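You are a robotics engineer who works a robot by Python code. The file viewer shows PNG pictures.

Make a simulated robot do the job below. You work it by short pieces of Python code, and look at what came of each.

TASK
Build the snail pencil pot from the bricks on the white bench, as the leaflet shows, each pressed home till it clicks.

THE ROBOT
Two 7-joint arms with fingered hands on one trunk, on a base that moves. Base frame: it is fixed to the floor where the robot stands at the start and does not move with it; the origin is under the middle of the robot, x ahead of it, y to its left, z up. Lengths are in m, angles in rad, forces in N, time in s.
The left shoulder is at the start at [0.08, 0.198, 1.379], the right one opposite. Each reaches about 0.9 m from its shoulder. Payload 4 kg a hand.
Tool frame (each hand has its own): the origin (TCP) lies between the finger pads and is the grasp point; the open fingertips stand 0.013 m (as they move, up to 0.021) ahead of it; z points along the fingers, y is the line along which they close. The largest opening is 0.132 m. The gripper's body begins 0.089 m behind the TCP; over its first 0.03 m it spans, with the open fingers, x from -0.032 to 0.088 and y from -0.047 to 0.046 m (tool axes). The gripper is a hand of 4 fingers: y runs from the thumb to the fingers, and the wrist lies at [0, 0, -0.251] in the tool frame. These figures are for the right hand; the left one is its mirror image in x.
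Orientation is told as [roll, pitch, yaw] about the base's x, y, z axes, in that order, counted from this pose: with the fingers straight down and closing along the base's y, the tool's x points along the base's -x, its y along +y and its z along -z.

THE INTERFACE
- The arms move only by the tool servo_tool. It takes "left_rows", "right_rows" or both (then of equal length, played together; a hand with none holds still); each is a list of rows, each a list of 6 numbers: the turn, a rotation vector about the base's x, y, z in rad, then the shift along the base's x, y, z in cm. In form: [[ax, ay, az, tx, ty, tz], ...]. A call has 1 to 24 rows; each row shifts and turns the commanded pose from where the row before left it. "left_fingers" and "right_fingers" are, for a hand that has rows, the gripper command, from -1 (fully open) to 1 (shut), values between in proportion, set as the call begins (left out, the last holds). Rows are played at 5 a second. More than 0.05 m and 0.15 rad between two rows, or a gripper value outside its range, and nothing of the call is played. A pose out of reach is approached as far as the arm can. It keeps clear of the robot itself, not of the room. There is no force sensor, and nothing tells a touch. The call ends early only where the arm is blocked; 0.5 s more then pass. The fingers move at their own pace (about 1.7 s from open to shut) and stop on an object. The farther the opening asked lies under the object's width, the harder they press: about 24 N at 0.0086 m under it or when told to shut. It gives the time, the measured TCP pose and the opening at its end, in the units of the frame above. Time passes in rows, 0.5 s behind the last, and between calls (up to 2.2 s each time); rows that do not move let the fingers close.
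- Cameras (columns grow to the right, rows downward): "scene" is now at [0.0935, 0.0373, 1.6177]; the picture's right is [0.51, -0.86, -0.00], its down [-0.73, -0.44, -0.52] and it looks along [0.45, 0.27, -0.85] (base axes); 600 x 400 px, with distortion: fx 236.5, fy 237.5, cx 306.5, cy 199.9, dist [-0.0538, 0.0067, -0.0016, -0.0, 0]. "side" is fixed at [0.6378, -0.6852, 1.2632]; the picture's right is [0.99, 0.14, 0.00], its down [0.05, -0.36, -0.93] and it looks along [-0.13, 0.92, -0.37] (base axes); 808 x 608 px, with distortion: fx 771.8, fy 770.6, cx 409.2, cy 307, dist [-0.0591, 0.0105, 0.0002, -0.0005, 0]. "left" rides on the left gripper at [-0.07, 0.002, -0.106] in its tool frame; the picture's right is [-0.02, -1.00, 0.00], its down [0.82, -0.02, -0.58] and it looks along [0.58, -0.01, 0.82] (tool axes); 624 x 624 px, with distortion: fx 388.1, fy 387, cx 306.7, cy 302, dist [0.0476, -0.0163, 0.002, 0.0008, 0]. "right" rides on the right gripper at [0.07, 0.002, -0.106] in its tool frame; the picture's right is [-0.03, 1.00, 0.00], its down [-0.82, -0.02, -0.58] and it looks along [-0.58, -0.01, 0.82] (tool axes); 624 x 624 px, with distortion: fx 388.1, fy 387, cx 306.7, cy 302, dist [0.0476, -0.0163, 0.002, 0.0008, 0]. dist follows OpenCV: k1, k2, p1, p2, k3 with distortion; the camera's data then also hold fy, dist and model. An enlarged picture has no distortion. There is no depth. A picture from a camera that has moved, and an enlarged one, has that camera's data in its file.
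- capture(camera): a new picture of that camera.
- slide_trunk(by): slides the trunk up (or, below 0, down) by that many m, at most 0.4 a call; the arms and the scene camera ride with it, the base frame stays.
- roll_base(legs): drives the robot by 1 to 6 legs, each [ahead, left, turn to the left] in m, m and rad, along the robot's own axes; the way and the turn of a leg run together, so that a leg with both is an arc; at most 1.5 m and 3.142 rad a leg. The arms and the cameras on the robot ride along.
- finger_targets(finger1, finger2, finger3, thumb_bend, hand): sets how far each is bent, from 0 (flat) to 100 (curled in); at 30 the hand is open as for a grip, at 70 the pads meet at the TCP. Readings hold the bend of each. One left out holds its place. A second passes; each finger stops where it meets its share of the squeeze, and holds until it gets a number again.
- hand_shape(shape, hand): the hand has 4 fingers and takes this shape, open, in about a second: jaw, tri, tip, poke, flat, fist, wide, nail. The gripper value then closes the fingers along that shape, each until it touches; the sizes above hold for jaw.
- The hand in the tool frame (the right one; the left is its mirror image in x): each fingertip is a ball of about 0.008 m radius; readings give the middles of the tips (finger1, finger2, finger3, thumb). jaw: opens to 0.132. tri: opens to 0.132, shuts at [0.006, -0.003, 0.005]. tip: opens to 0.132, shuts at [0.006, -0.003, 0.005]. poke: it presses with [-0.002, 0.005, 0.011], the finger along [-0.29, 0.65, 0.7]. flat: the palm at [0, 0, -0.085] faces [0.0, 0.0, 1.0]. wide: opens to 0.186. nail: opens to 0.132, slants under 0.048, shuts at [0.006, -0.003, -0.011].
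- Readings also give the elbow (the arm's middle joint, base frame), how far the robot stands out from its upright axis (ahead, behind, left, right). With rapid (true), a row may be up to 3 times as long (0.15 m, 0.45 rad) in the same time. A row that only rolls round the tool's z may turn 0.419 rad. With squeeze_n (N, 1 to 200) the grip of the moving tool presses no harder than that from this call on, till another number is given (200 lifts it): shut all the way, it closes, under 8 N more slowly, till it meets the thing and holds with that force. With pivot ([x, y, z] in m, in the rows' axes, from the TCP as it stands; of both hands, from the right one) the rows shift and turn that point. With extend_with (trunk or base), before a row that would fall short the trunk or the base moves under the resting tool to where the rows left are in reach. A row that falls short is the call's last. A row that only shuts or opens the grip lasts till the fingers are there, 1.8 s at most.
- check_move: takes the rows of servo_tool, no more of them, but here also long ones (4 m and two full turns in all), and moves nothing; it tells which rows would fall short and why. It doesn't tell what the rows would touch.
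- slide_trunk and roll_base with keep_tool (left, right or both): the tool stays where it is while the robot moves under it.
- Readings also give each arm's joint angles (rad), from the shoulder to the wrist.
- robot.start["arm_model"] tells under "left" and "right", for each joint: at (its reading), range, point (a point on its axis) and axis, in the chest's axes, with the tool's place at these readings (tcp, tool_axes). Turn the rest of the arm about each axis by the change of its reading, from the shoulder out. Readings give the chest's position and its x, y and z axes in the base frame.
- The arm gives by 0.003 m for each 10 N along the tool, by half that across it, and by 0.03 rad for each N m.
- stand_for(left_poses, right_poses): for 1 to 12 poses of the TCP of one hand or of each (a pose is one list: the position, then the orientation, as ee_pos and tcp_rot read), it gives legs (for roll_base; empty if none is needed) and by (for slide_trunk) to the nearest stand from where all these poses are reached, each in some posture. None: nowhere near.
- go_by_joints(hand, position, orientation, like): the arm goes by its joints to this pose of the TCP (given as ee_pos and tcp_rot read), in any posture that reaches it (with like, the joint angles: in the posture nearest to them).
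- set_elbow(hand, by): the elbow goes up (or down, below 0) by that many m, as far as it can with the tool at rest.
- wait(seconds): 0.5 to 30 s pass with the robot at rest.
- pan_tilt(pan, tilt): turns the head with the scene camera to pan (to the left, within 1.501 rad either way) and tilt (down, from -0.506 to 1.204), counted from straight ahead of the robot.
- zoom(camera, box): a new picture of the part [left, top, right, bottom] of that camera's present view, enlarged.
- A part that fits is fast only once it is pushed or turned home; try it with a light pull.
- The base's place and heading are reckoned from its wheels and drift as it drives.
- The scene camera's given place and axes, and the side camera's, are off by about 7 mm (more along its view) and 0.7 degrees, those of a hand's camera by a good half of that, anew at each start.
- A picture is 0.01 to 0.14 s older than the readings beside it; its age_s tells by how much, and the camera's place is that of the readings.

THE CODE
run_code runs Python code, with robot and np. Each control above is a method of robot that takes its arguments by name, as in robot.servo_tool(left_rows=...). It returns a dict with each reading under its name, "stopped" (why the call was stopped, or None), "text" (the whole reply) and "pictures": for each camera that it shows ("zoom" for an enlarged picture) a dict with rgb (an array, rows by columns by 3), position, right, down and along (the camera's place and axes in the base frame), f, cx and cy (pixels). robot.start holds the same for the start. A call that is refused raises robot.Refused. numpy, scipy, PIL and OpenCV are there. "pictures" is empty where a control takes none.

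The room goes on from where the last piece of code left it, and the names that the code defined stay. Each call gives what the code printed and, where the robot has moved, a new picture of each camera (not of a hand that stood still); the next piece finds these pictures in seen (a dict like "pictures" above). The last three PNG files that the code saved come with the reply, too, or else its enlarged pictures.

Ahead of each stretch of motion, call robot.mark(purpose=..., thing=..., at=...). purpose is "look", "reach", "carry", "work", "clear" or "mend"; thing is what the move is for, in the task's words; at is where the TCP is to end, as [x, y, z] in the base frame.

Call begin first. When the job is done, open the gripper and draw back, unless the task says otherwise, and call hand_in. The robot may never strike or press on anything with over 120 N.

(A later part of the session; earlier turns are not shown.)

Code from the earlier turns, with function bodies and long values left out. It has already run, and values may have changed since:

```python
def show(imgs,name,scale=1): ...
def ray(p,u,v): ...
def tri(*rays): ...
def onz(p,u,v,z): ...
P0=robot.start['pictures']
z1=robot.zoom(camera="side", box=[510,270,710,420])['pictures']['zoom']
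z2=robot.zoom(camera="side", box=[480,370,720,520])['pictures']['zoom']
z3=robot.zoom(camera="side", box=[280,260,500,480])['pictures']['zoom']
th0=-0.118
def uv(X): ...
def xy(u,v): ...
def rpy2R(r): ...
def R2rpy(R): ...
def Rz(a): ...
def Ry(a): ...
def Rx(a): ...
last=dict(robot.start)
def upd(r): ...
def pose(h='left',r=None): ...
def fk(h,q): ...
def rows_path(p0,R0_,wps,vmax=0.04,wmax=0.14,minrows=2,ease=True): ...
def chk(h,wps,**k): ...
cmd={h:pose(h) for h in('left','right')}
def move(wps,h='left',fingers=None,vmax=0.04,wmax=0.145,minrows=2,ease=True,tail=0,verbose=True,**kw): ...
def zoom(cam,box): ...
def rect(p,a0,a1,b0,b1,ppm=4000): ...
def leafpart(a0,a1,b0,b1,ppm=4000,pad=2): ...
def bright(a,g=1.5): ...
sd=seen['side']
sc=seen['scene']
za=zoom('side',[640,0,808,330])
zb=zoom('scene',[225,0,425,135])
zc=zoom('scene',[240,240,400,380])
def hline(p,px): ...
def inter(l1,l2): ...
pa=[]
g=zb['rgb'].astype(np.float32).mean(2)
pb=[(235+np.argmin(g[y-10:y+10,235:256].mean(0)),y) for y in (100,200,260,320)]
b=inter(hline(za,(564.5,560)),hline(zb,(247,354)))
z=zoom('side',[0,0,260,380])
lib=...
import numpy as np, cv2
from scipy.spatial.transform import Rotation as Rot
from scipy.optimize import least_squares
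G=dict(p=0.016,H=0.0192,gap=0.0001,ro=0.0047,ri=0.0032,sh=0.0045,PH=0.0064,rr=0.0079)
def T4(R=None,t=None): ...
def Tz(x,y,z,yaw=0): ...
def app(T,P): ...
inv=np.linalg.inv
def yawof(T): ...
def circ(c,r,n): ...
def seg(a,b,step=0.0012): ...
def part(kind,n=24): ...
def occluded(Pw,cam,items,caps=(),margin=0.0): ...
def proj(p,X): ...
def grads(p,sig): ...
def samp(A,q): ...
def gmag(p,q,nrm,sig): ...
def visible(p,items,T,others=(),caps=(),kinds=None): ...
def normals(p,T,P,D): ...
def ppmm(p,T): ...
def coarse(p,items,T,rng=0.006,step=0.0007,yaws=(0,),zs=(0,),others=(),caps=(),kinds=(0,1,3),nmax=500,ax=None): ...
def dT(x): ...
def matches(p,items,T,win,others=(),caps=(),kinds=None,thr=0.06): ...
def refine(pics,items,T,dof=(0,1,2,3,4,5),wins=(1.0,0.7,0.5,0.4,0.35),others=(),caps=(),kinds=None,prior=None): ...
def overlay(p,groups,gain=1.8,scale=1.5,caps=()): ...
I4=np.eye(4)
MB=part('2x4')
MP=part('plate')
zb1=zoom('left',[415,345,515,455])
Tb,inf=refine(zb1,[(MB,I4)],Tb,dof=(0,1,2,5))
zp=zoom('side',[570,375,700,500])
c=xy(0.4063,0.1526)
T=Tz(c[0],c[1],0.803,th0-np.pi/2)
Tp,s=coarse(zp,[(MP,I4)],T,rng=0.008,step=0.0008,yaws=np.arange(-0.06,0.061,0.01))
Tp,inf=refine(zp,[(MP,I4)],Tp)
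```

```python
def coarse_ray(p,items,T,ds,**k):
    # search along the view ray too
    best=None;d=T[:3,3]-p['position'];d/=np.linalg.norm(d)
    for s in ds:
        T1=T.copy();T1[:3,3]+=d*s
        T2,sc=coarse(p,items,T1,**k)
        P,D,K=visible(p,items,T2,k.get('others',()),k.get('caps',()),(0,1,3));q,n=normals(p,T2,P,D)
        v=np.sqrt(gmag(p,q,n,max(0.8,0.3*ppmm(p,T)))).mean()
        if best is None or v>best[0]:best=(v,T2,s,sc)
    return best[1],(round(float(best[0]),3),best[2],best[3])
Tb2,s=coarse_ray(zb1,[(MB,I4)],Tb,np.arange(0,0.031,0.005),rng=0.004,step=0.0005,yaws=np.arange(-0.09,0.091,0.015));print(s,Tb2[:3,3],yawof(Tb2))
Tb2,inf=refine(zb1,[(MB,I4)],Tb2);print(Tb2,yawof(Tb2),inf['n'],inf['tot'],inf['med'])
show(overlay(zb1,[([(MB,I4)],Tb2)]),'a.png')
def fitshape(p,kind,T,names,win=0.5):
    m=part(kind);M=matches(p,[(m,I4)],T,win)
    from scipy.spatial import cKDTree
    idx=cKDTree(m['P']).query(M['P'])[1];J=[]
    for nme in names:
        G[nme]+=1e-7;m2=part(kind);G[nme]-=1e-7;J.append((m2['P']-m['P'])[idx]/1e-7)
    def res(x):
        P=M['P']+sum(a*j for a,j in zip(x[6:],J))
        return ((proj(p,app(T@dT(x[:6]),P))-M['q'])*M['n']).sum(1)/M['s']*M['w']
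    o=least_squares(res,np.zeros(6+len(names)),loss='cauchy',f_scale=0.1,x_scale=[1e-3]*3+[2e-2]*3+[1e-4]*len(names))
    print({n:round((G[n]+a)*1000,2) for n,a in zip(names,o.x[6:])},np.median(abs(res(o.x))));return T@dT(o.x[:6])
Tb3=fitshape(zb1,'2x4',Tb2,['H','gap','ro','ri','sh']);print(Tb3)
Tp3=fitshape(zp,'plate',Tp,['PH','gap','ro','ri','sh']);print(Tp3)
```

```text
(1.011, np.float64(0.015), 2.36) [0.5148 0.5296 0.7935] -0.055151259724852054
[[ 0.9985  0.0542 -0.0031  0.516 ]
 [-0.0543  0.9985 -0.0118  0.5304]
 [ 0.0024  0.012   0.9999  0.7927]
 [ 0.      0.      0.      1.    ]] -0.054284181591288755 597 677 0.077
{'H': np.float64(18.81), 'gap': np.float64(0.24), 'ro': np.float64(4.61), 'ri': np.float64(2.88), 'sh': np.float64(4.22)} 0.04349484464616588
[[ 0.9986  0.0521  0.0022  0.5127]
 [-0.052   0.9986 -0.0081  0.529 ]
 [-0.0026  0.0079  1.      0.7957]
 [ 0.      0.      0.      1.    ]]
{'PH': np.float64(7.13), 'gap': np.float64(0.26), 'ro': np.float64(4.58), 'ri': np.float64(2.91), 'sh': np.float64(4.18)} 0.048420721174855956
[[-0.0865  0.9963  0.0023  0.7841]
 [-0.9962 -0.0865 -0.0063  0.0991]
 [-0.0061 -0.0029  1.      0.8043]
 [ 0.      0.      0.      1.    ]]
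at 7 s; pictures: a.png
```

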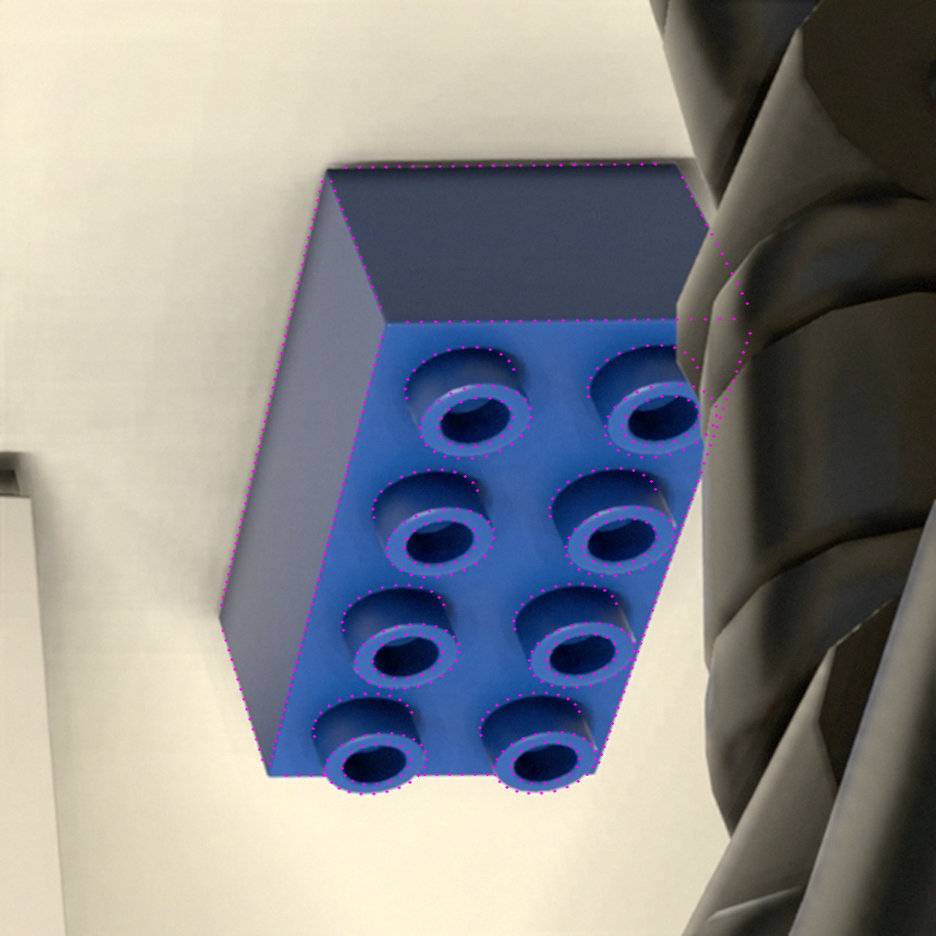

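```python
G.update(ro=0.0046,ri=0.0029,sh=0.00425,gap=0.00023,H=0.0190,PH=0.0071)
MB=part('2x4');MP=part('plate');M22=part('2x2');MS=part('slope');MR=part('round');ME=part('eye')
r=upd(robot.capture(camera='left'));print([k for k in r.keys()])
lf1=r['pictures']['left']
def TT(h='left',r=None):
    p,R=pose(h,r);return T4(R,p)
def camT(p): 
    R=np.stack([p['right'],p['down'],p['along']],1);u,s,vt=np.linalg.svd(R);return T4(u@vt,p['position'])
print(TT(),'\n',inv(TT())@camT(lf1),'\n',inv(TT('left',robot.start))@camT(P0['left']))
print(last['left_fingertips'])
def drawballs(p,C,r=0.008,gain=3,scale=1.0):
    I=np.clip(255*(p['rgb']/255.*gain)**0.8,0,255).astype(np.uint8).copy()
    for c in C:
        d=c-p['position'];L=np.linalg.norm(d);d/=L;a=np.cross(d,[0,0,1.]);a/=np.linalg.norm(a);b=np.cross(d,a)
        t=np.linspace(0,2*np.pi,60);rr=r*np.sqrt(1-r*r/L/L)
        Q=proj(p,c-d*r*r/L+rr*(np.cos(t)[:,None]*a+np.sin(t)[:,None]*b))
        for u,v in Q: cv2.circle(I,(int(u*16),int(v*16)),16,(255,0,255),-1,cv2.LINE_AA,4)
    return I
tips=app(TT(),np.array(last['left_fingertips']))
zf1=zoom('left',[0,190,180,370]);zf2=zoom('left',[444,205,624,385])
show([drawballs(zf1,tips),drawballs(zf2,tips)],'a.png')
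zf3=zoom('side',[250,205,360,285]);show(drawballs(zf3,tips,gain=2),'b.png')
```

```text
['stopped', 'text', 'taken', 'pictures']
[[ 0.9937 -0.1124 -0.0014  0.3267]
 [-0.1124 -0.9937 -0.0039  0.4195]
 [-0.001   0.004  -1.      0.9093]
 [ 0.      0.      0.      1.    ]] 
 [[-0.0248  0.816   0.5776 -0.0696]
 [-0.9997 -0.0217 -0.0122  0.0009]
 [ 0.0025 -0.5777  0.8163 -0.1063]
 [ 0.      0.      0.      1.    ]] 
 [[-0.0247  0.8161  0.5775 -0.0686]
 [-0.9997 -0.0204 -0.0138  0.0017]
 [ 0.0005 -0.5776  0.8163 -0.1046]
 [ 0.      0.      0.      1.    ]]
[[-0.0175, 0.074, 0.0048], [0.0169, 0.0739, 0.0046], [0.0185, -0.0741, 0.0044], [-0.0185, -0.0741, 0.005]]
at 7 s; pictures: a.png, b.png
```

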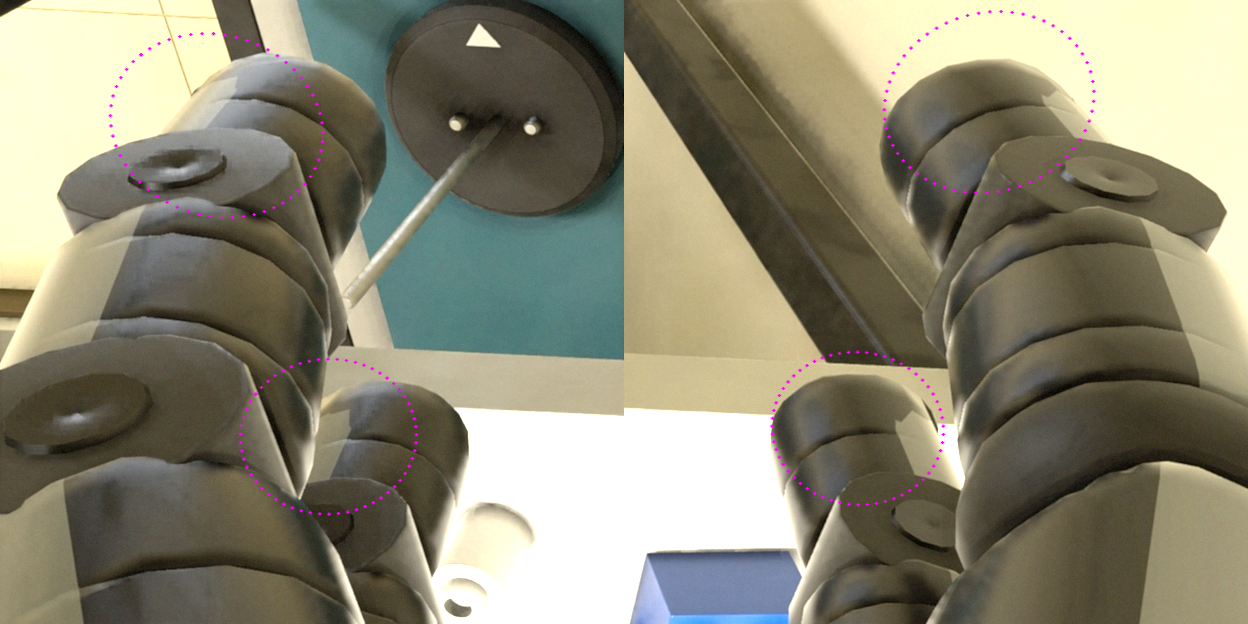

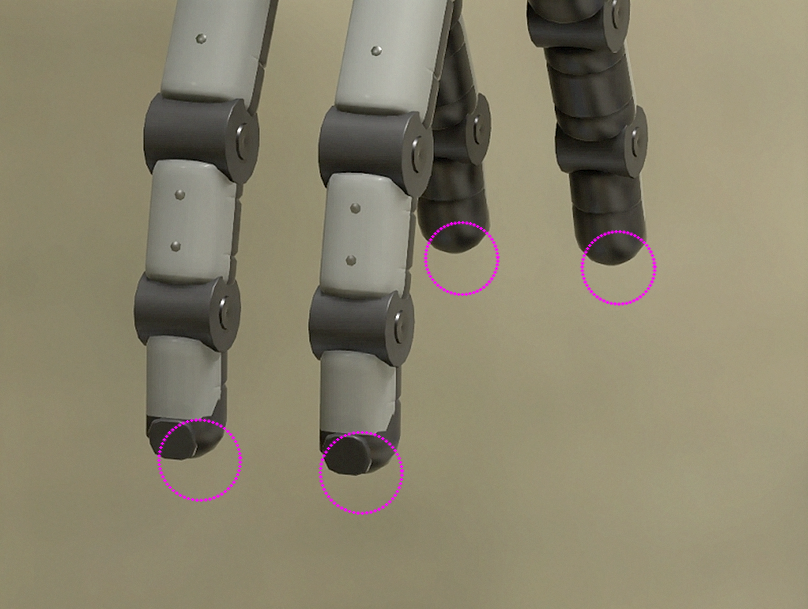

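```python
def corr(p,C):
    """apply camera-frame correction C (4x4) to picture p"""
    T=camT(p)@C;q={k:v for k,v in p.items()}
    q['position']=T[:3,3].copy();q['right']=T[:3,0].copy();q['down']=T[:3,1].copy();q['along']=T[:3,2].copy();return q
sil=[(zf1,0,[(250,58),(290,55),(330,64),(362,88),(384,130),(383,170)]),(zf1,1,[(360,388),(395,382),(430,386),(455,402),(468,435),(466,460)]),
     (zf2,3,[(x-624,y) for x,y in[(1020,65),(980,59),(940,68),(905,92),(883,130),(882,165)]]),(zf2,2,[(x-624,y) for x,y in[(880,382),(845,375),(810,380),(783,398),(772,430)]])]
tipsT=np.array([[-0.018,0.074,0.005],[0.018,0.074,0.005],[0.018,-0.074,0.005],[-0.018,-0.074,0.005]])
# nominal mount
Mn=T4(Rot.from_matrix((inv(TT())@camT(lf1))[:3,:3]).as_matrix(),[-0.07,0.002,-0.106])
def silres(C,rad=0.008):
    out=[];M=Mn@C
    for p,i,pts in sil:
        for u,v in pts:
            d=M[:3,:3]@np.array([(u-p['cx'])/p['f'],(v-p['cy'])/p['f'],1]);d/=np.linalg.norm(d)
            out.append((np.linalg.norm(np.cross(tipsT[i]-M[:3,3],d))-rad)*1000)
    return np.array(out)
o=least_squares(lambda x:np.r_[silres(dT(x[:6]),x[6])/0.25,x[:3]/0.004,x[3:6]/0.005,(x[6]-0.008)/0.0003],np.r_[np.zeros(6),0.008],x_scale=1e-3)
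print(o.x,np.round(silres(dT(o.x[:6]),o.x[6]),2),(Mn@dT(o.x[:6]))[:3,3])
CL=dT(o.x[:6])
print('blueLeft via left cam',(camT(zb1)@CL@inv(camT(zb1))@Tb3)[:3,3])
# per-object fits in several cameras
obj0=dict(brownFarL=(0.2543,0.5575,0),redFar=(0.3386,0.5235,1.4),brownFarR=(0.4164,0.5426,-0.7),yelA=(0.3654,0.452,0.1),yelB=(0.3849,0.3908,0.3),blueFar=(0.4547,0.4228,1.3),brownMid=(0.353,0.3027,0.9),whiteFar=(0.4407,0.3021,1.6),yel22=(0.3225,0.2375,0),blueMid=(0.3184,0.1432,1.6),blueNear=(0.3029,0.0435,0.1),blueLeft=(0.08,0.5542,0.06),brownFront=(0.0396,0.1324,1.6),redNear=(0.1032,0.0455,-0.2),whiteNear=(0.1973,0.0477,0))
def zoom_at(cam,base,X,half,C=None):
    q=proj(base,X)[0];d=np.linalg.norm(X-base['position']);h=max(half*base['f']/d,8)
    H,W=base['rgb'].shape[:2]
    return zoom(cam,[max(0,q[0]-h),max(0,q[1]-h),min(W,q[0]+h),min(H,q[1]+h)])
fits={};ims=[]
for n,(u_,v_,yw) in obj0.items():
    m=M22 if n=='yel22' else MB
    c=xy(u_,v_);T=Tz(c[0],c[1],0.8035,th0+yw)
    z=zoom_at('side',sd,T[:3,3]+[0,0,0.012],0.05)
    T1,s=coarse(z,[(m,I4)],T,rng=0.009,step=0.001,yaws=np.arange(-0.36,0.37,0.04),nmax=250)
    T1,inf=refine(z,[(m,I4)],T1,dof=(0,1,5),wins=(1.2,1.0,0.7,0.5,0.4))
    fits[('side',n)]=(z,T1,inf);print(n,s,uv(T1[:3,3]),round(yawof(T1)-th0,3),inf['n'],inf['tot'],inf['med'])
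    ims.append(cv2.resize(overlay(z,[([(m,I4)],T1)],scale=1),(404,304),interpolation=cv2.INTER_AREA))
ims.append(ims[-1]*0)
show(np.concatenate([np.concatenate(ims[i:i+4],1) for i in range(0,16,4)],0),'a.png')
```

```text
[-0.0017 -0.0002 -0.0061  0.008  -0.0004 -0.0113  0.0079] [ 0.32  0.18  0.28  0.12 -0.11 -0.18 -0.59 -0.49  0.13  0.44  0.11 -0.12  0.23  0.25  0.21  0.11 -0.01 -0.1  -0.63 -0.5  -0.05  0.3   0.01] [-0.0736  0.0038 -0.1109]
blueLeft via left cam [0.506  0.5286 0.7979]
brownFarL 2.55 [0.2537 0.5606] 0.142 391 621 0.102
redFar 2.71 [0.3386 0.5272] 1.351 580 627 0.128
brownFarR 2.24 [0.4169 0.5475] -0.572 604 633 0.091
yelA 2.79 [0.3653 0.4579] 0.124 597 628 0.105
yelB 2.93 [0.3857 0.3951] 0.331 612 633 0.094
blueFar 3.47 [0.456  0.4248] 1.373 623 627 0.104
brownMid 2.55 [0.3529 0.3075] 0.844 625 645 0.081
whiteFar 3.08 [0.4413 0.3063] 1.595 617 640 0.088
yel22 3.44 [0.3225 0.2404] -0.219 372 373 0.052
blueMid 4.09 [0.3193 0.1461] 1.555 647 651 0.081
blueNear 3.62 [0.3029 0.045 ] 0.039 617 624 0.056
blueLeft 2.51 [0.0743 0.5576] 0.073 446 624 0.121
brownFront 3.26 [0.0393 0.1344] 1.644 644 656 0.108
redNear 2.95 [0.1029 0.047 ] -0.197 639 654 0.075
whiteNear 3.3 [0.1968 0.0508] -0.07 655 658 0.074
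at 7 s; pictures: a.png
```

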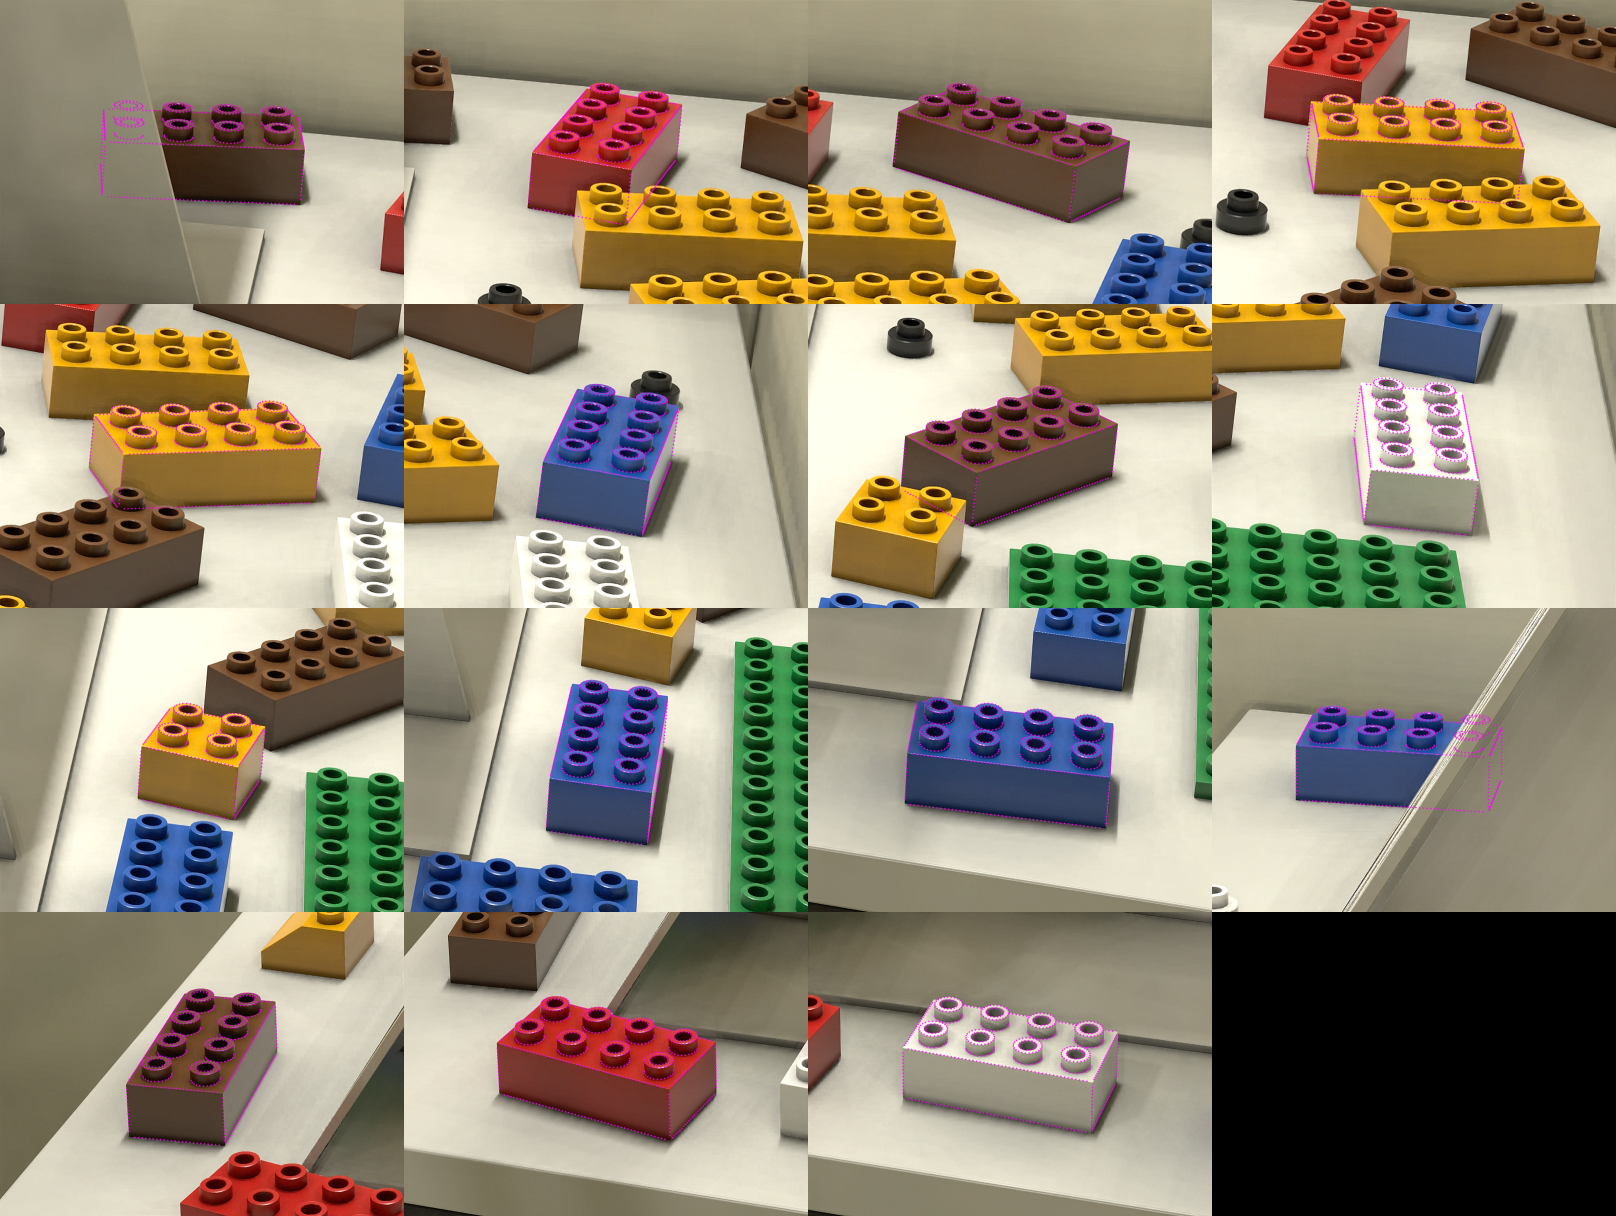

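```python
KIND={n:'2x4' for n in obj0};KIND.update(yel22='2x2',slope='slope',round1='round',round2='round',black1='eye',black2='eye',plate='plate')
MOD={'2x4':MB,'2x2':M22,'slope':MS,'round':MR,'eye':ME,'plate':MP}
for n,(u_,v_,yw) in dict(slope=(0.044,0.241,0.0),round1=(0.0551,0.401,0),round2=(0.0362,0.304,0),black1=(0.3146,0.41,0),black2=(0.4747,0.502,0)).items():
    m=MOD[KIND[n]];c=xy(u_,v_);T=Tz(c[0],c[1],0.8035,th0+yw)
    z=zoom_at('side',sd,T[:3,3]+[0,0,0.012],0.05)
    T1,s=coarse(z,[(m,I4)],T,rng=0.009,step=0.0007,yaws=np.arange(-0.36,0.37,0.04) if n=='slope' else (0,),nmax=250)
    T1,inf=refine(z,[(m,I4)],T1,dof=(0,1,5) if n=='slope' else (0,1),wins=(1.2,1.0,0.7,0.5,0.4))
    fits[('side',n)]=(z,T1,inf);print(n,s,uv(T1[:3,3]),round(yawof(T1)-th0,3),inf['n'],inf['tot'],inf['med'])
T1,inf=refine(zp,[(MP,I4)],Tp3);fits[('side','plate')]=(zp,T1,inf)
rt1=robot.capture(camera='right')['pictures']['right']
ims=[]
def tryfit(cam,base,n,pic=None,C=I4,key=None):
    m=MOD[KIND[n]];T=fits[('side',n)][1].copy();T[2,3]=0.80;T[1,3]-=0.005
    z=pic or zoom_at(cam,base,T[:3,3]+[0,0,0.012],0.06 if n!='plate' else 0.12)
    zc=corr(z,C);rd=KIND[n] in('round','eye')
    T1,s=coarse_ray(zc,[(m,I4)],T,(-0.008,0,0.008),rng=0.014 if n!='plate' else 0.008,step=0.001,yaws=(0,) if rd else(-0.03,0,0.03),nmax=250)
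    T1,inf=refine(zc,[(m,I4)],T1,dof=(0,1,2) if rd else (0,1,2,5),wins=(1.2,1.0,0.7,0.5,0.4))
    for M in inf['M']:M['p']=z
    fits[(key or cam,n)]=(z,T1,inf);print(cam,n,s,T1[:3,3],round(yawof(T1)-th0,3),inf['n'],inf['tot'],inf['med'])
    I=overlay(zc,[([(m,I4)],T1)],scale=1)
    if pic is not None:
        q=proj(zc,T1[:3,3])[0].astype(int);I=I[max(0,q[1]-60):q[1]+60,max(0,q[0]-80):q[0]+80]
    ims.append(cv2.resize(I,(404,304),interpolation=cv2.INTER_AREA))
for n in('blueLeft','round1'):tryfit('left',lf1,n,C=CL)
for n in('brownFront','slope','round2'):tryfit('left',None,n,pic=P0['left'],C=CL,key='left0')
for n in('redNear','whiteNear','blueNear','blueMid'):tryfit('right',rt1,n)
for n in('blueLeft','brownFront','redNear','whiteNear','blueNear','slope','round1'):tryfit('scene',sc,n)
show(np.concatenate([np.concatenate(ims[i:i+4],1) for i in range(0,16,4)],0),'a.png')
```

```text
slope 2.95 [0.0424 0.2415] -0.022 276 295 0.062
round1 4.29 [0.0546 0.3996] 0.0 140 143 0.068
round2 4.23 [0.0357 0.303 ] 0.0 132 144 0.069
black1 4.99 [0.3148 0.405 ] 0.0 124 145 0.068
black2 4.12 [0.4746 0.4974] 0.0 119 143 0.063
left blueLeft (0.89, 0.008, 3.35) [0.5079 0.5292 0.7963] 0.071 638 671 0.073
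left round1 (1.213, 0.008, 4.94) [0.4696 0.3775 0.796 ] 0.0 132 144 0.067
left brownFront (0.674, 0, 3.41) [0.4215 0.1196 0.7982] 1.639 564 684 0.264
left slope (0.835, 0.008, 4.11) [0.4363 0.2241 0.7857] -0.014 272 303 0.251
left round2 (0.689, 0.008, 6.16) [0.4374 0.2868 0.7892] 0.0 118 151 0.284
right redNear (0.874, -0.008, 3.54) [0.4722 0.0361 0.8   ] -0.194 663 685 0.052
right whiteNear (0.981, 0, 3.87) [0.5655 0.0295 0.8   ] -0.065 655 673 0.054
right blueNear (0.955, 0.008, 4.07) [0.6703 0.0121 0.7994] 0.044 643 671 0.057
right blueMid (1.084, -0.008, 3.31) [0.697  0.1094 0.8006] 1.553 651 651 0.064
scene blueLeft (0.878, 0, 4.57) [0.5016 0.5346 0.7915] 0.071 632 685 0.072
scene brownFront (0.938, 0, 4.32) [0.4142 0.1251 0.7975] 1.644 623 685 0.098
scene redNear (0.937, 0, 4.45) [0.4675 0.0326 0.7951] -0.195 643 686 0.087
scene whiteNear (0.97, 0.008, 4.77) [0.5602 0.0255 0.7962] -0.068 655 685 0.063
scene blueNear (0.893, 0, 4.58) [0.6651 0.0076 0.7948] 0.042 605 643 0.074
scene slope (1.014, 0, 5.49) [0.4312 0.2298 0.7943] -0.024 274 295 0.104
scene round1 (0.922, 0.008, 6.11) [0.4689 0.3887 0.7796] 0.0 134 153 0.066
at 7 s; pictures: a.png
```

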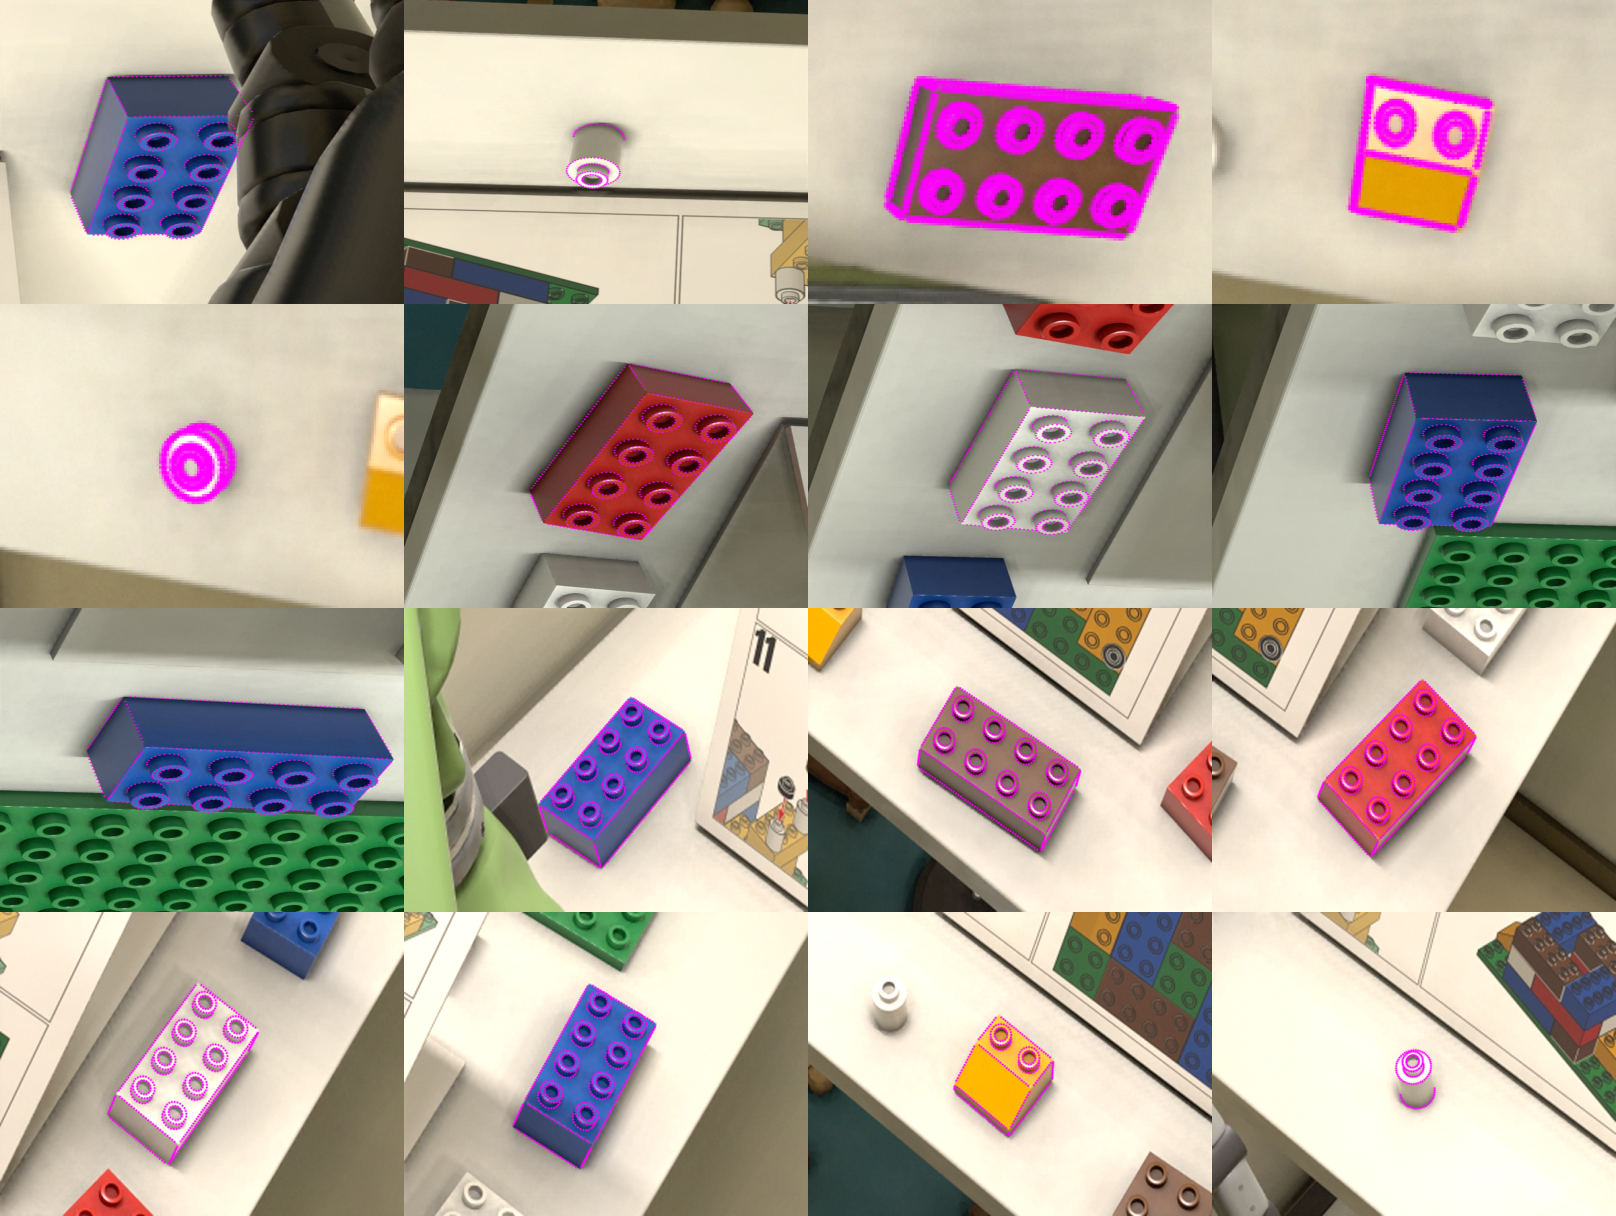

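```python
names=[n for (c,n) in fits if c=='side']
cams=['side','scene','left','right']
obs=[]
for (c,n),(z,T1,inf) in fits.items():
    M=inf['M'][0];i=np.random.RandomState(1).permutation(len(M['P']))[:(150 if n!='plate' else 500)]
    obs.append((c,n,{k:v for k,v in z.items() if k in('position','right','down','along','f','cx','cy','fy','dist')},M['P'][i],M['q'][i],M['n'][i],M['s']))
x0=np.r_[np.zeros(24),0.8,np.zeros(12),np.concatenate([[fits[('side',n)][1][0,3],fits[('side',n)][1][1,3],yawof(fits[('side',n)][1])] for n in names])]
x0[12:18]=o.x[:6]
def unpack(x):
    Cs={c:dT(x[6*i:6*i+6]) for i,c in enumerate(cams)}
    Cs['left0']=dT(x[25:31])@Cs['left'];Cs['left']=dT(x[31:37])@Cs['left']
    return Cs,{n:Tz(x[37+3*i],x[38+3*i],x[24],x[39+3*i]) for i,n in enumerate(names)}
def bares(x):
    Cs,Ts=unpack(x);out=[]
    for c,n,z,P,q,nn,s in obs:
        r=((proj(corr(z,Cs[c]),app(Ts[n],P))-q)*nn).sum(1)/s/(0.5 if c!='left0' else 1.2);out.append(r)
    pr=np.r_[x[0:3]/0.006,x[3:6]/0.009,x[6:9]/0.006,x[9:12]/0.009,x[12:15]/0.004,x[15:18]/0.005,x[18:21]/0.004,x[21:24]/0.005,x[25:28]/0.0007,x[28:31]/0.0015,x[31:34]/0.0007,x[34:37]/0.0015]
    return np.concatenate(out+[pr,silres(dT(x[12:18]))/0.5,[(x[39+3*i]-x0[39+3*i])*1e-1 for i in range(len(names))]])
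ob=least_squares(bares,x0,x_scale=1e-3,max_nfev=15)
Cs,OBJ=unpack(ob.x);print(ob.x[:24].reshape(4,6),ob.x[24],ob.x[25:37],np.sqrt(np.mean(ob.fun**2)))
CL=dT(ob.x[12:18]);ZT=ob.x[24]
print('mount',(Mn@CL)[:3,3])
for n,T in OBJ.items():print(n,T[:2,3],uv(T[:3,3]),round(yawof(T)-th0,3))
sdc=corr(sd,Cs['side']);zac=corr(za,Cs['side']);zbc=corr(zb,Cs['scene'])
for a,b in zip(pa,pb): w=inter(hline(zac,a),hline(zbc,b));print('wall corner',w,uv(w))
for px in[(248,459),(734,534),(400,276),(695,303)]:print('bench',uv(onz(sdc,*px,ZT)))
print('leaf TL',tri(ray(zac,270,269),ray(zbc,176,328)),uv(tri(ray(zac,270,269),ray(zbc,176,328))[0]))
for p,px in [(z2,(117,313)),(z1,(147,162)),(z3,(290,457)),(z3,(748,415)),(z1,(102,240))]:
    X=onz(corr(p,Cs['side']),*px,ZT);print('stand',uv(X))
lfc=corr(lf1,Cs['left'])
for px in[(419,2),(399,120)]:print('left wall foot',uv(onz(lfc,*px,0)))
```

```text
[[-0.0005  0.0022 -0.     -0.0061  0.0024 -0.0003]
 [ 0.0073 -0.0001 -0.0021  0.0045 -0.0002  0.0015]
 [-0.0011 -0.0011 -0.0061  0.0023 -0.0037 -0.0111]
 [-0.0054 -0.0012  0.0019 -0.0024 -0.0076  0.0017]] 0.7980452653502743 [-0.     -0.0004 -0.0001  0.0005 -0.0008 -0.0002  0.0002 -0.0002 -0.0004 -0.0002  0.0006 -0.0002] 0.25426659834676957
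mount [-0.0744  0.0032 -0.1103]
brownFarL [0.6835 0.5118] [0.2578 0.5479] 0.143
redFar [0.7634 0.4698] [0.3421 0.5156] 1.351
brownFarR [0.843  0.4809] [0.4199 0.5361] -0.571
yelA [0.7817 0.3994] [0.3685 0.4479] 0.127
yelB [0.7944 0.336 ] [0.3886 0.3865] 0.332
blueFar [0.8674 0.3569] [0.4586 0.4158] 1.371
brownMid [0.7517 0.2541] [0.3558 0.3001] 0.842
whiteFar [0.8391 0.243 ] [0.4439 0.2993] 1.594
yel22 [0.7136 0.192 ] [0.3254 0.2339] -0.22
blueMid [0.6993 0.1001] [0.3219 0.141 ] 1.553
blueNear [0.6709 0.0026] [0.3053 0.0408] 0.04
blueLeft [0.5069 0.5287] [0.0804 0.5439] 0.072
brownFront [0.4209 0.1207] [0.0431 0.1286] 1.641
redNear [0.4732 0.0277] [0.1059 0.0425] -0.196
whiteNear [0.5666 0.0207] [0.1996 0.0465] -0.069
slope [0.437 0.225] [0.0467 0.2342] -0.025
round1 [0.4683 0.3778] [0.0599 0.3895] -0.178
round2 [0.438  0.2857] [0.0406 0.2945] 0.193
black1 [0.7255 0.3536] [0.3182 0.3958] 0.181
black2 [0.8943 0.4256] [0.4772 0.4872] 0.182
plate [0.7863 0.095 ] [0.4089 0.1462] -1.542
wall corner [0.9534 0.5447] [0.522  0.6124]
wall corner [0.9532 0.5452] [0.5216 0.6129]
wall corner [0.9532 0.5457] [0.5216 0.6134]
wall corner [0.954  0.5468] [0.5223 0.6146]
bench [ 0.0078 -0.0035]
bench [ 0.5035 -0.0082]
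bench [0.0135 0.6072]
bench [0.5168 0.6033]
leaf TL (array([0.6621, 0.4723, 1.0635]), [0.0001, 0.0001]) [0.2412 0.5062]
stand [0.2847 0.0901]
stand [0.282  0.5121]
stand [0.0905 0.0916]
stand [0.2732 0.1759]
stand [0.2726 0.4289]
left wall foot [-0.2059  0.624 ]
left wall foot [0.0136 0.6234]
at 7 s; pictures: none, as the robot has not moved
```

```python
def g_of(w): return float(np.clip(1-2*w/0.1318,-1,1))
FL=np.diag([1.,-1,-1])
def Rdown(yaw): return Rz(yaw)@FL     # tool x along heading yaw; the left camera sits on the -x side
Tb=OBJ['blueLeft'];yb=yawof(Tb)
tgt=app(Tb,[-0.008,0.001,0.075])
wps=[([0.42,0.48,0.90],None),(tgt,Rdown(yb))]
c=chk('left',wps+[(tgt-[0,0,0.055],None)],vmax=0.025)
lfz=corr(zb1,Cs['left'])
print('leaflet corner in brick frame',app(inv(Tb),onz(lfz,30/1.5,495/1.5,ZT+0.003)),app(inv(Tb),onz(lfz,20/1.5,470/1.5,ZT+0.002)))
if 'every row is in reach' in c:
    robot.mark(purpose="reach",thing="blue brick",at=[float(x) for x in tgt-[0,0,0.05]])
    r=move(wps,fingers=g_of(0.042),vmax=0.025);print(last['left_fingertips'],last['left_bend'],last['chest position'])
```

```text
12 every row is in reach
leaflet corner in brick frame [ 0.0091 -0.0381  0.003 ] [ 0.0066 -0.0392  0.002 ]
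t 9.8 rows 10 pos [0.4958 0.5299 0.8725] err mm [-3.1 -0.2 -0.5] rot err [-0.0029  0.0031  0.0024] open 0.042 q [0.674, 0.552, 0.159, 0.969, 0.7, -2.072, -1.588]
[[-0.0187, 0.0289, 0.0045], [0.018, 0.029, 0.0054], [0.018, -0.029, 0.0049], [-0.0184, -0.0285, 0.0054]] [57.0, 57.0, 57.0, 57.0] [0.0026, 0.002, 1.3754]
at 10 s; pictures: scene, left, side
```

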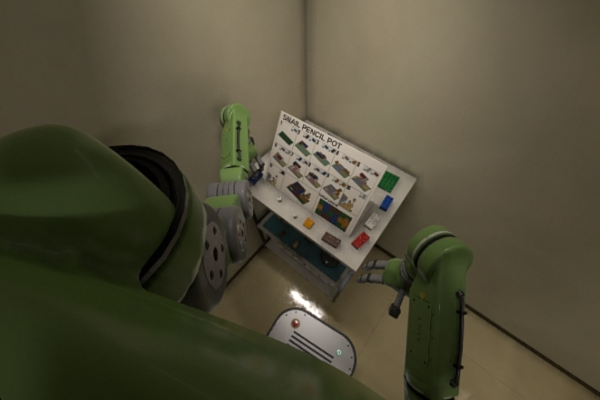

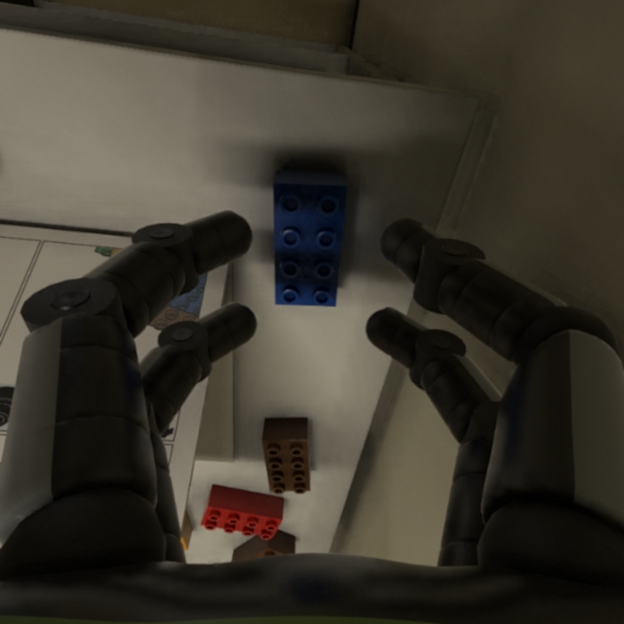

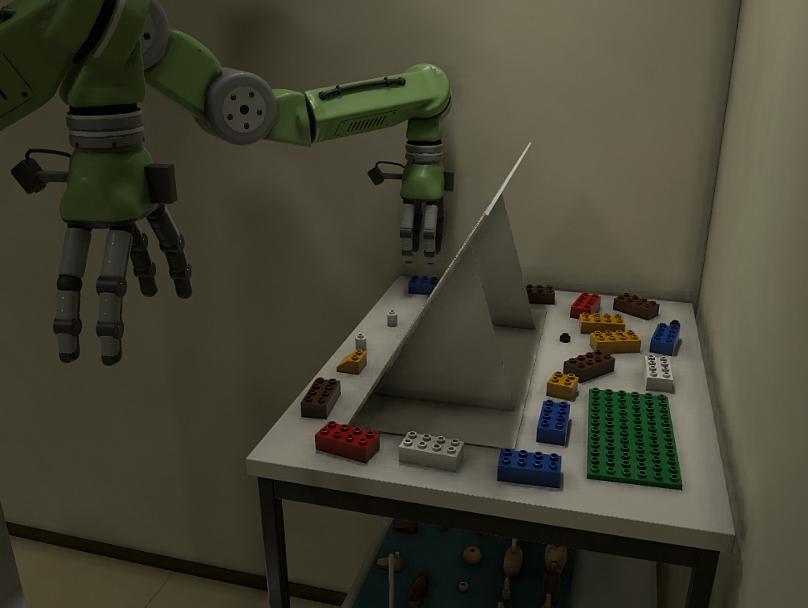

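```python
ML=Mn@CL     # calibrated camera pose in the tool frame
def intool(p):
    """picture with its camera placed in the tool frame"""
    q=dict(p);q['position']=ML[:3,3].copy();q['right']=ML[:3,0].copy();q['down']=ML[:3,1].copy();q['along']=ML[:3,2].copy();return q
def toolT(p): return camT(p)@inv(Mn)   # tool pose implied by the picture's camera place
lf=seen['left'];print(toolT(lf),'\n',TT())
zf1=zoom('left',[0,170,290,460]);zf2=zoom('left',[334,170,624,460])
tp=np.array(last['left_fingertips'])
show([drawballs(intool(zf1),tp),drawballs(intool(zf2),tp)],'a.png')
z=zoom('left',[235,150,385,320]);zc_=intool(z)
T0=inv(toolT(lf))@OBJ['blueLeft']
T1,s=coarse(zc_,[(MB,I4)],T0,rng=0.004,step=0.0005,yaws=(-0.02,0,0.02))
T1,inf=refine(zc_,[(MB,I4)],T1);print(T0,'\n',T1,s,inf['n'],inf['tot'],inf['med'])
show(overlay(zc_,[([(MB,I4)],T1)],gain=3,scale=1.2),'b.png')
zz=zoom('side',[370,170,500,300]);show(bright(zz['rgb'],2.2),'c.png')
```

```text
[[ 0.999  -0.044  -0.0028  0.4968]
 [-0.044  -0.999   0.0024  0.5317]
 [-0.0029 -0.0022 -1.      0.8715]
 [ 0.      0.      0.      1.    ]] 
 [[ 0.999  -0.0436 -0.0031  0.4958]
 [-0.0436 -0.999  -0.0029  0.5299]
 [-0.003   0.003  -1.      0.8725]
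 [ 0.      0.      0.      1.    ]]
[[ 1.      0.002  -0.0029  0.0104]
 [ 0.002  -1.     -0.0022  0.0027]
 [-0.0029  0.0022 -1.      0.0734]
 [ 0.      0.      0.      1.    ]] 
 [[ 1.      0.0021 -0.002   0.0115]
 [ 0.0021 -1.     -0.0015  0.0022]
 [-0.002   0.0015 -1.      0.0725]
 [ 0.      0.      0.      1.    ]] 2.69 582 622 0.051
at 10 s; pictures: a.png, b.png, c.png
```

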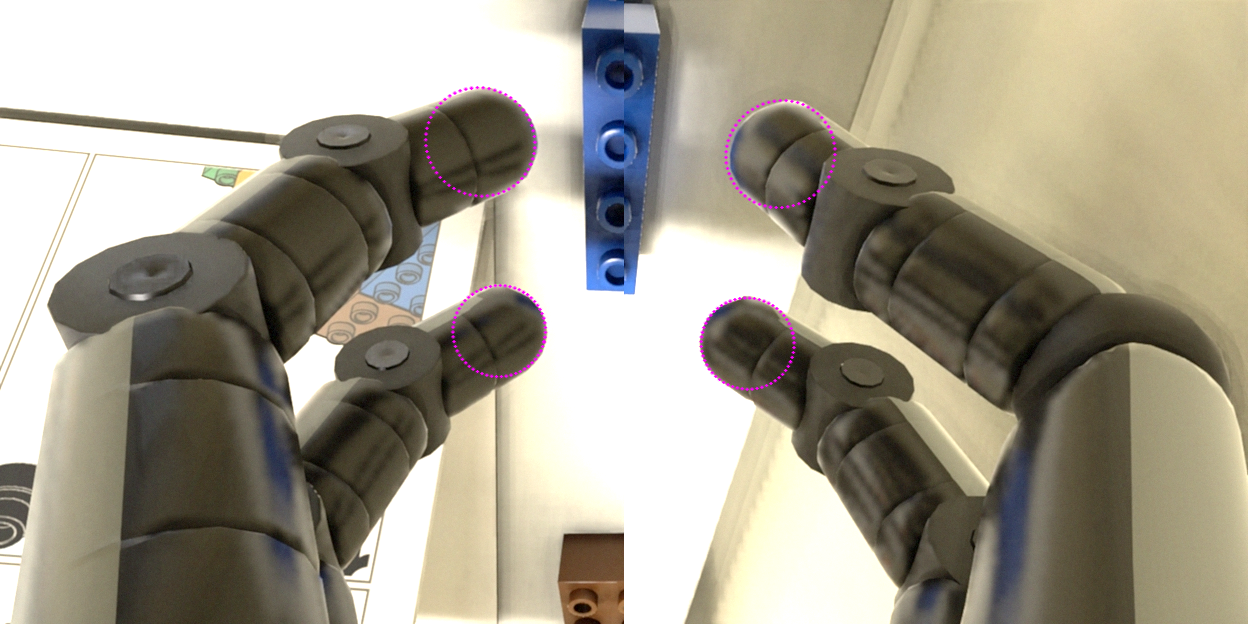

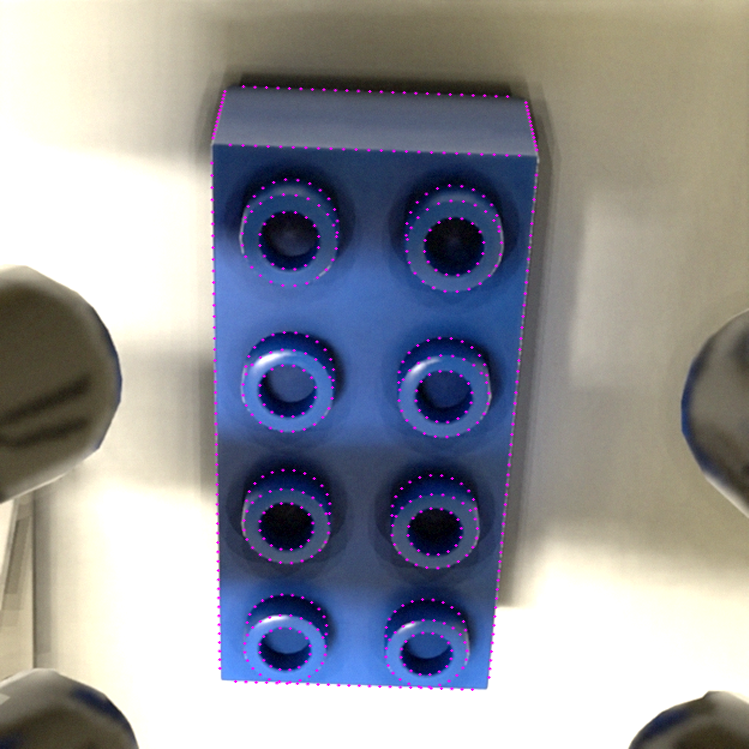

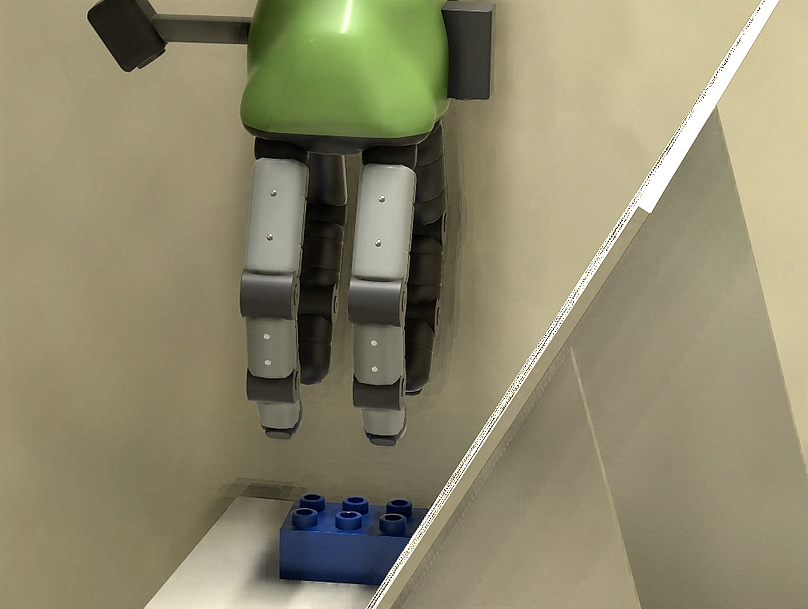

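```python
def onx(p,u,v,x):
    o,d=ray(p,u,v);return o+d*(x-o[0])/d[0]
a=intool(zf1);b=intool(zf2)
def stereo(p,n,f):
    o1,d1=ray(p,*n);o2,d2=ray(p,*f);return tri((o1,d1),(o2-[0.036,0,0],d2))
print('distal L',stereo(a,(343,134),(387,354)),'distal R',stereo(b,(890-624,172),(862-624,372)))
print('mid L',onx(a,150,272,-0.0295),onx(a,150,272,-0.0285))
print('disc r',onx(a,280,145,-0.0275)-onx(a,408,135,-0.0275),onx(a,50,295,-0.0285)-onx(a,252,270,-0.0285))
# leaflet edge in the tool frame (plane of the bench top)
print('leaflet corner',onz(a,495,150,0.0725-0.003), 'edge',onz(a,498,500,0.0725-0.003))
z=zoom('left',[150,200,290,340]);show(bright(z['rgb'],2.2),'a.png');zt=intool(z)
```

```text
distal L (array([-0.0279,  0.0421, -0.0136]), [0.0, 0.0]) distal R (array([-0.0215, -0.0435, -0.0056]), [0.0021, 0.0021])
mid L [-0.0295  0.049  -0.0471] [-0.0285  0.05   -0.0457]
disc r [ 0.      0.0147 -0.0041] [ 0.      0.0161 -0.005 ]
leaflet corner [0.0148 0.0402 0.0695] edge [0.1387 0.0488 0.0695]
at 10 s; pictures: a.png
```

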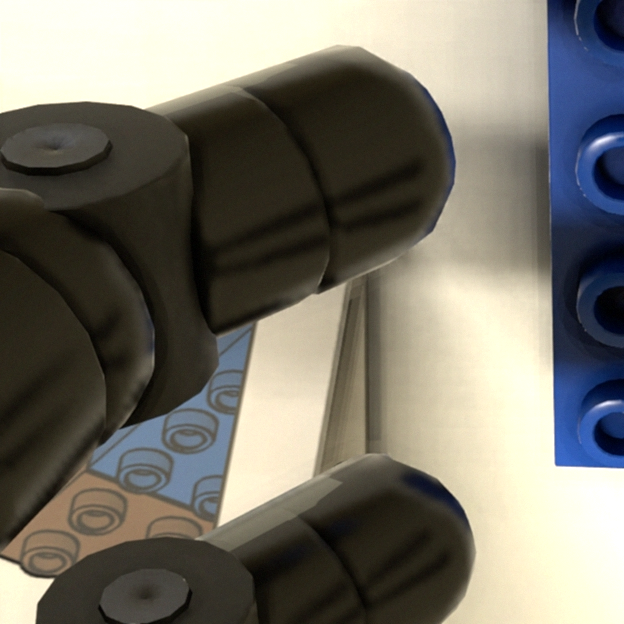

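```python
def Tcmd(h='left'): return T4(cmd[h][1],cmd[h][0])
cmd['left']=(TT()[:3,3].copy(),cmd['left'][1])
p,R=cmd['left']
tgt=p+R@np.array([0.001,0.0005,0])+[0,0,-0.0535]
robot.mark(purpose="reach",thing="blue brick",at=[float(x) for x in tgt])
r=move([(tgt,None)],vmax=0.018)
def grip(g,**kw):
    r=upd(robot.servo_tool(left_rows=[[0.]*6],left_fingers=g,**kw));print('grip',r['time'],r['left_opening'],r['left_fingertips'],r['left_bend'],r['stopped']);return r
def fit_intool(m,T0,half=0.05,rng=0.004,yaws=(-0.03,0,0.03),others=(),dof=(0,1,2,3,4,5),name=None,caps=None,gain=2.5,do_coarse=True):
    base=intool(seen['left']);c=app(T0,[0,0,m['H']])
    z=intool(zoom_at('left',base,c,half))
    if caps is None:caps=fcaps()
    T1=T0;s=None
    if do_coarse:T1,s=coarse(z,[(m,I4)],T0,rng=rng,step=0.0005,yaws=yaws,others=others,caps=caps)
    T1,inf=refine(z,[(m,I4)],T1,others=others,caps=caps,dof=dof)
    print('fit mm',np.round(T1[:3,3]*1000,2),'rot',np.round(Rot.from_matrix(T1[:3,:3]@FL).as_rotvec(),4),s,inf['n'],inf['tot'],inf['med'])
    if name:show(overlay(z,[([(m,I4)],T1)],gain=gain,scale=1.2,caps=caps),name)
    return T1
def fcaps():
    out=[]
    for t in np.array(last['left_fingertips']):
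        sg=np.sign(t[1]) if abs(t[1])>1e-3 else 1
        a=abs(t[1]);j1=np.array([t[0],sg*(0.042+(a-0.029)*0.72),t[2]-0.0186]);j2=np.array([t[0],sg*(0.050+(a-0.029)*0.3),-0.046]);j3=np.array([t[0],sg*0.036,-0.088])
        for A,B,r_ in((t,j1,0.0092),(j1,j2,0.0115),(j2,j3,0.0125)):
            for s in np.linspace(0,1,6):out.append((A+s*(B-A),r_))
    return out
Th=fit_intool(MB,T4(FL,[0.0105,0.0017,0.019]),name='a.png')
```

```text
t 11.1 rows 4 pos [0.4964 0.53   0.8197] err mm [-0.4  0.6  0.7] rot err [-0.001   0.001   0.0034] open 0.0419 q [0.672, 0.625, 0.04, 0.84, 0.569, -1.817, -1.717]
fit mm [ 3.86  2.73 16.81] rot [ 0.0665 -0.0586  0.0582] 1.4 46 610 0.037
at 11 s; pictures: scene, left, side, a.png
```

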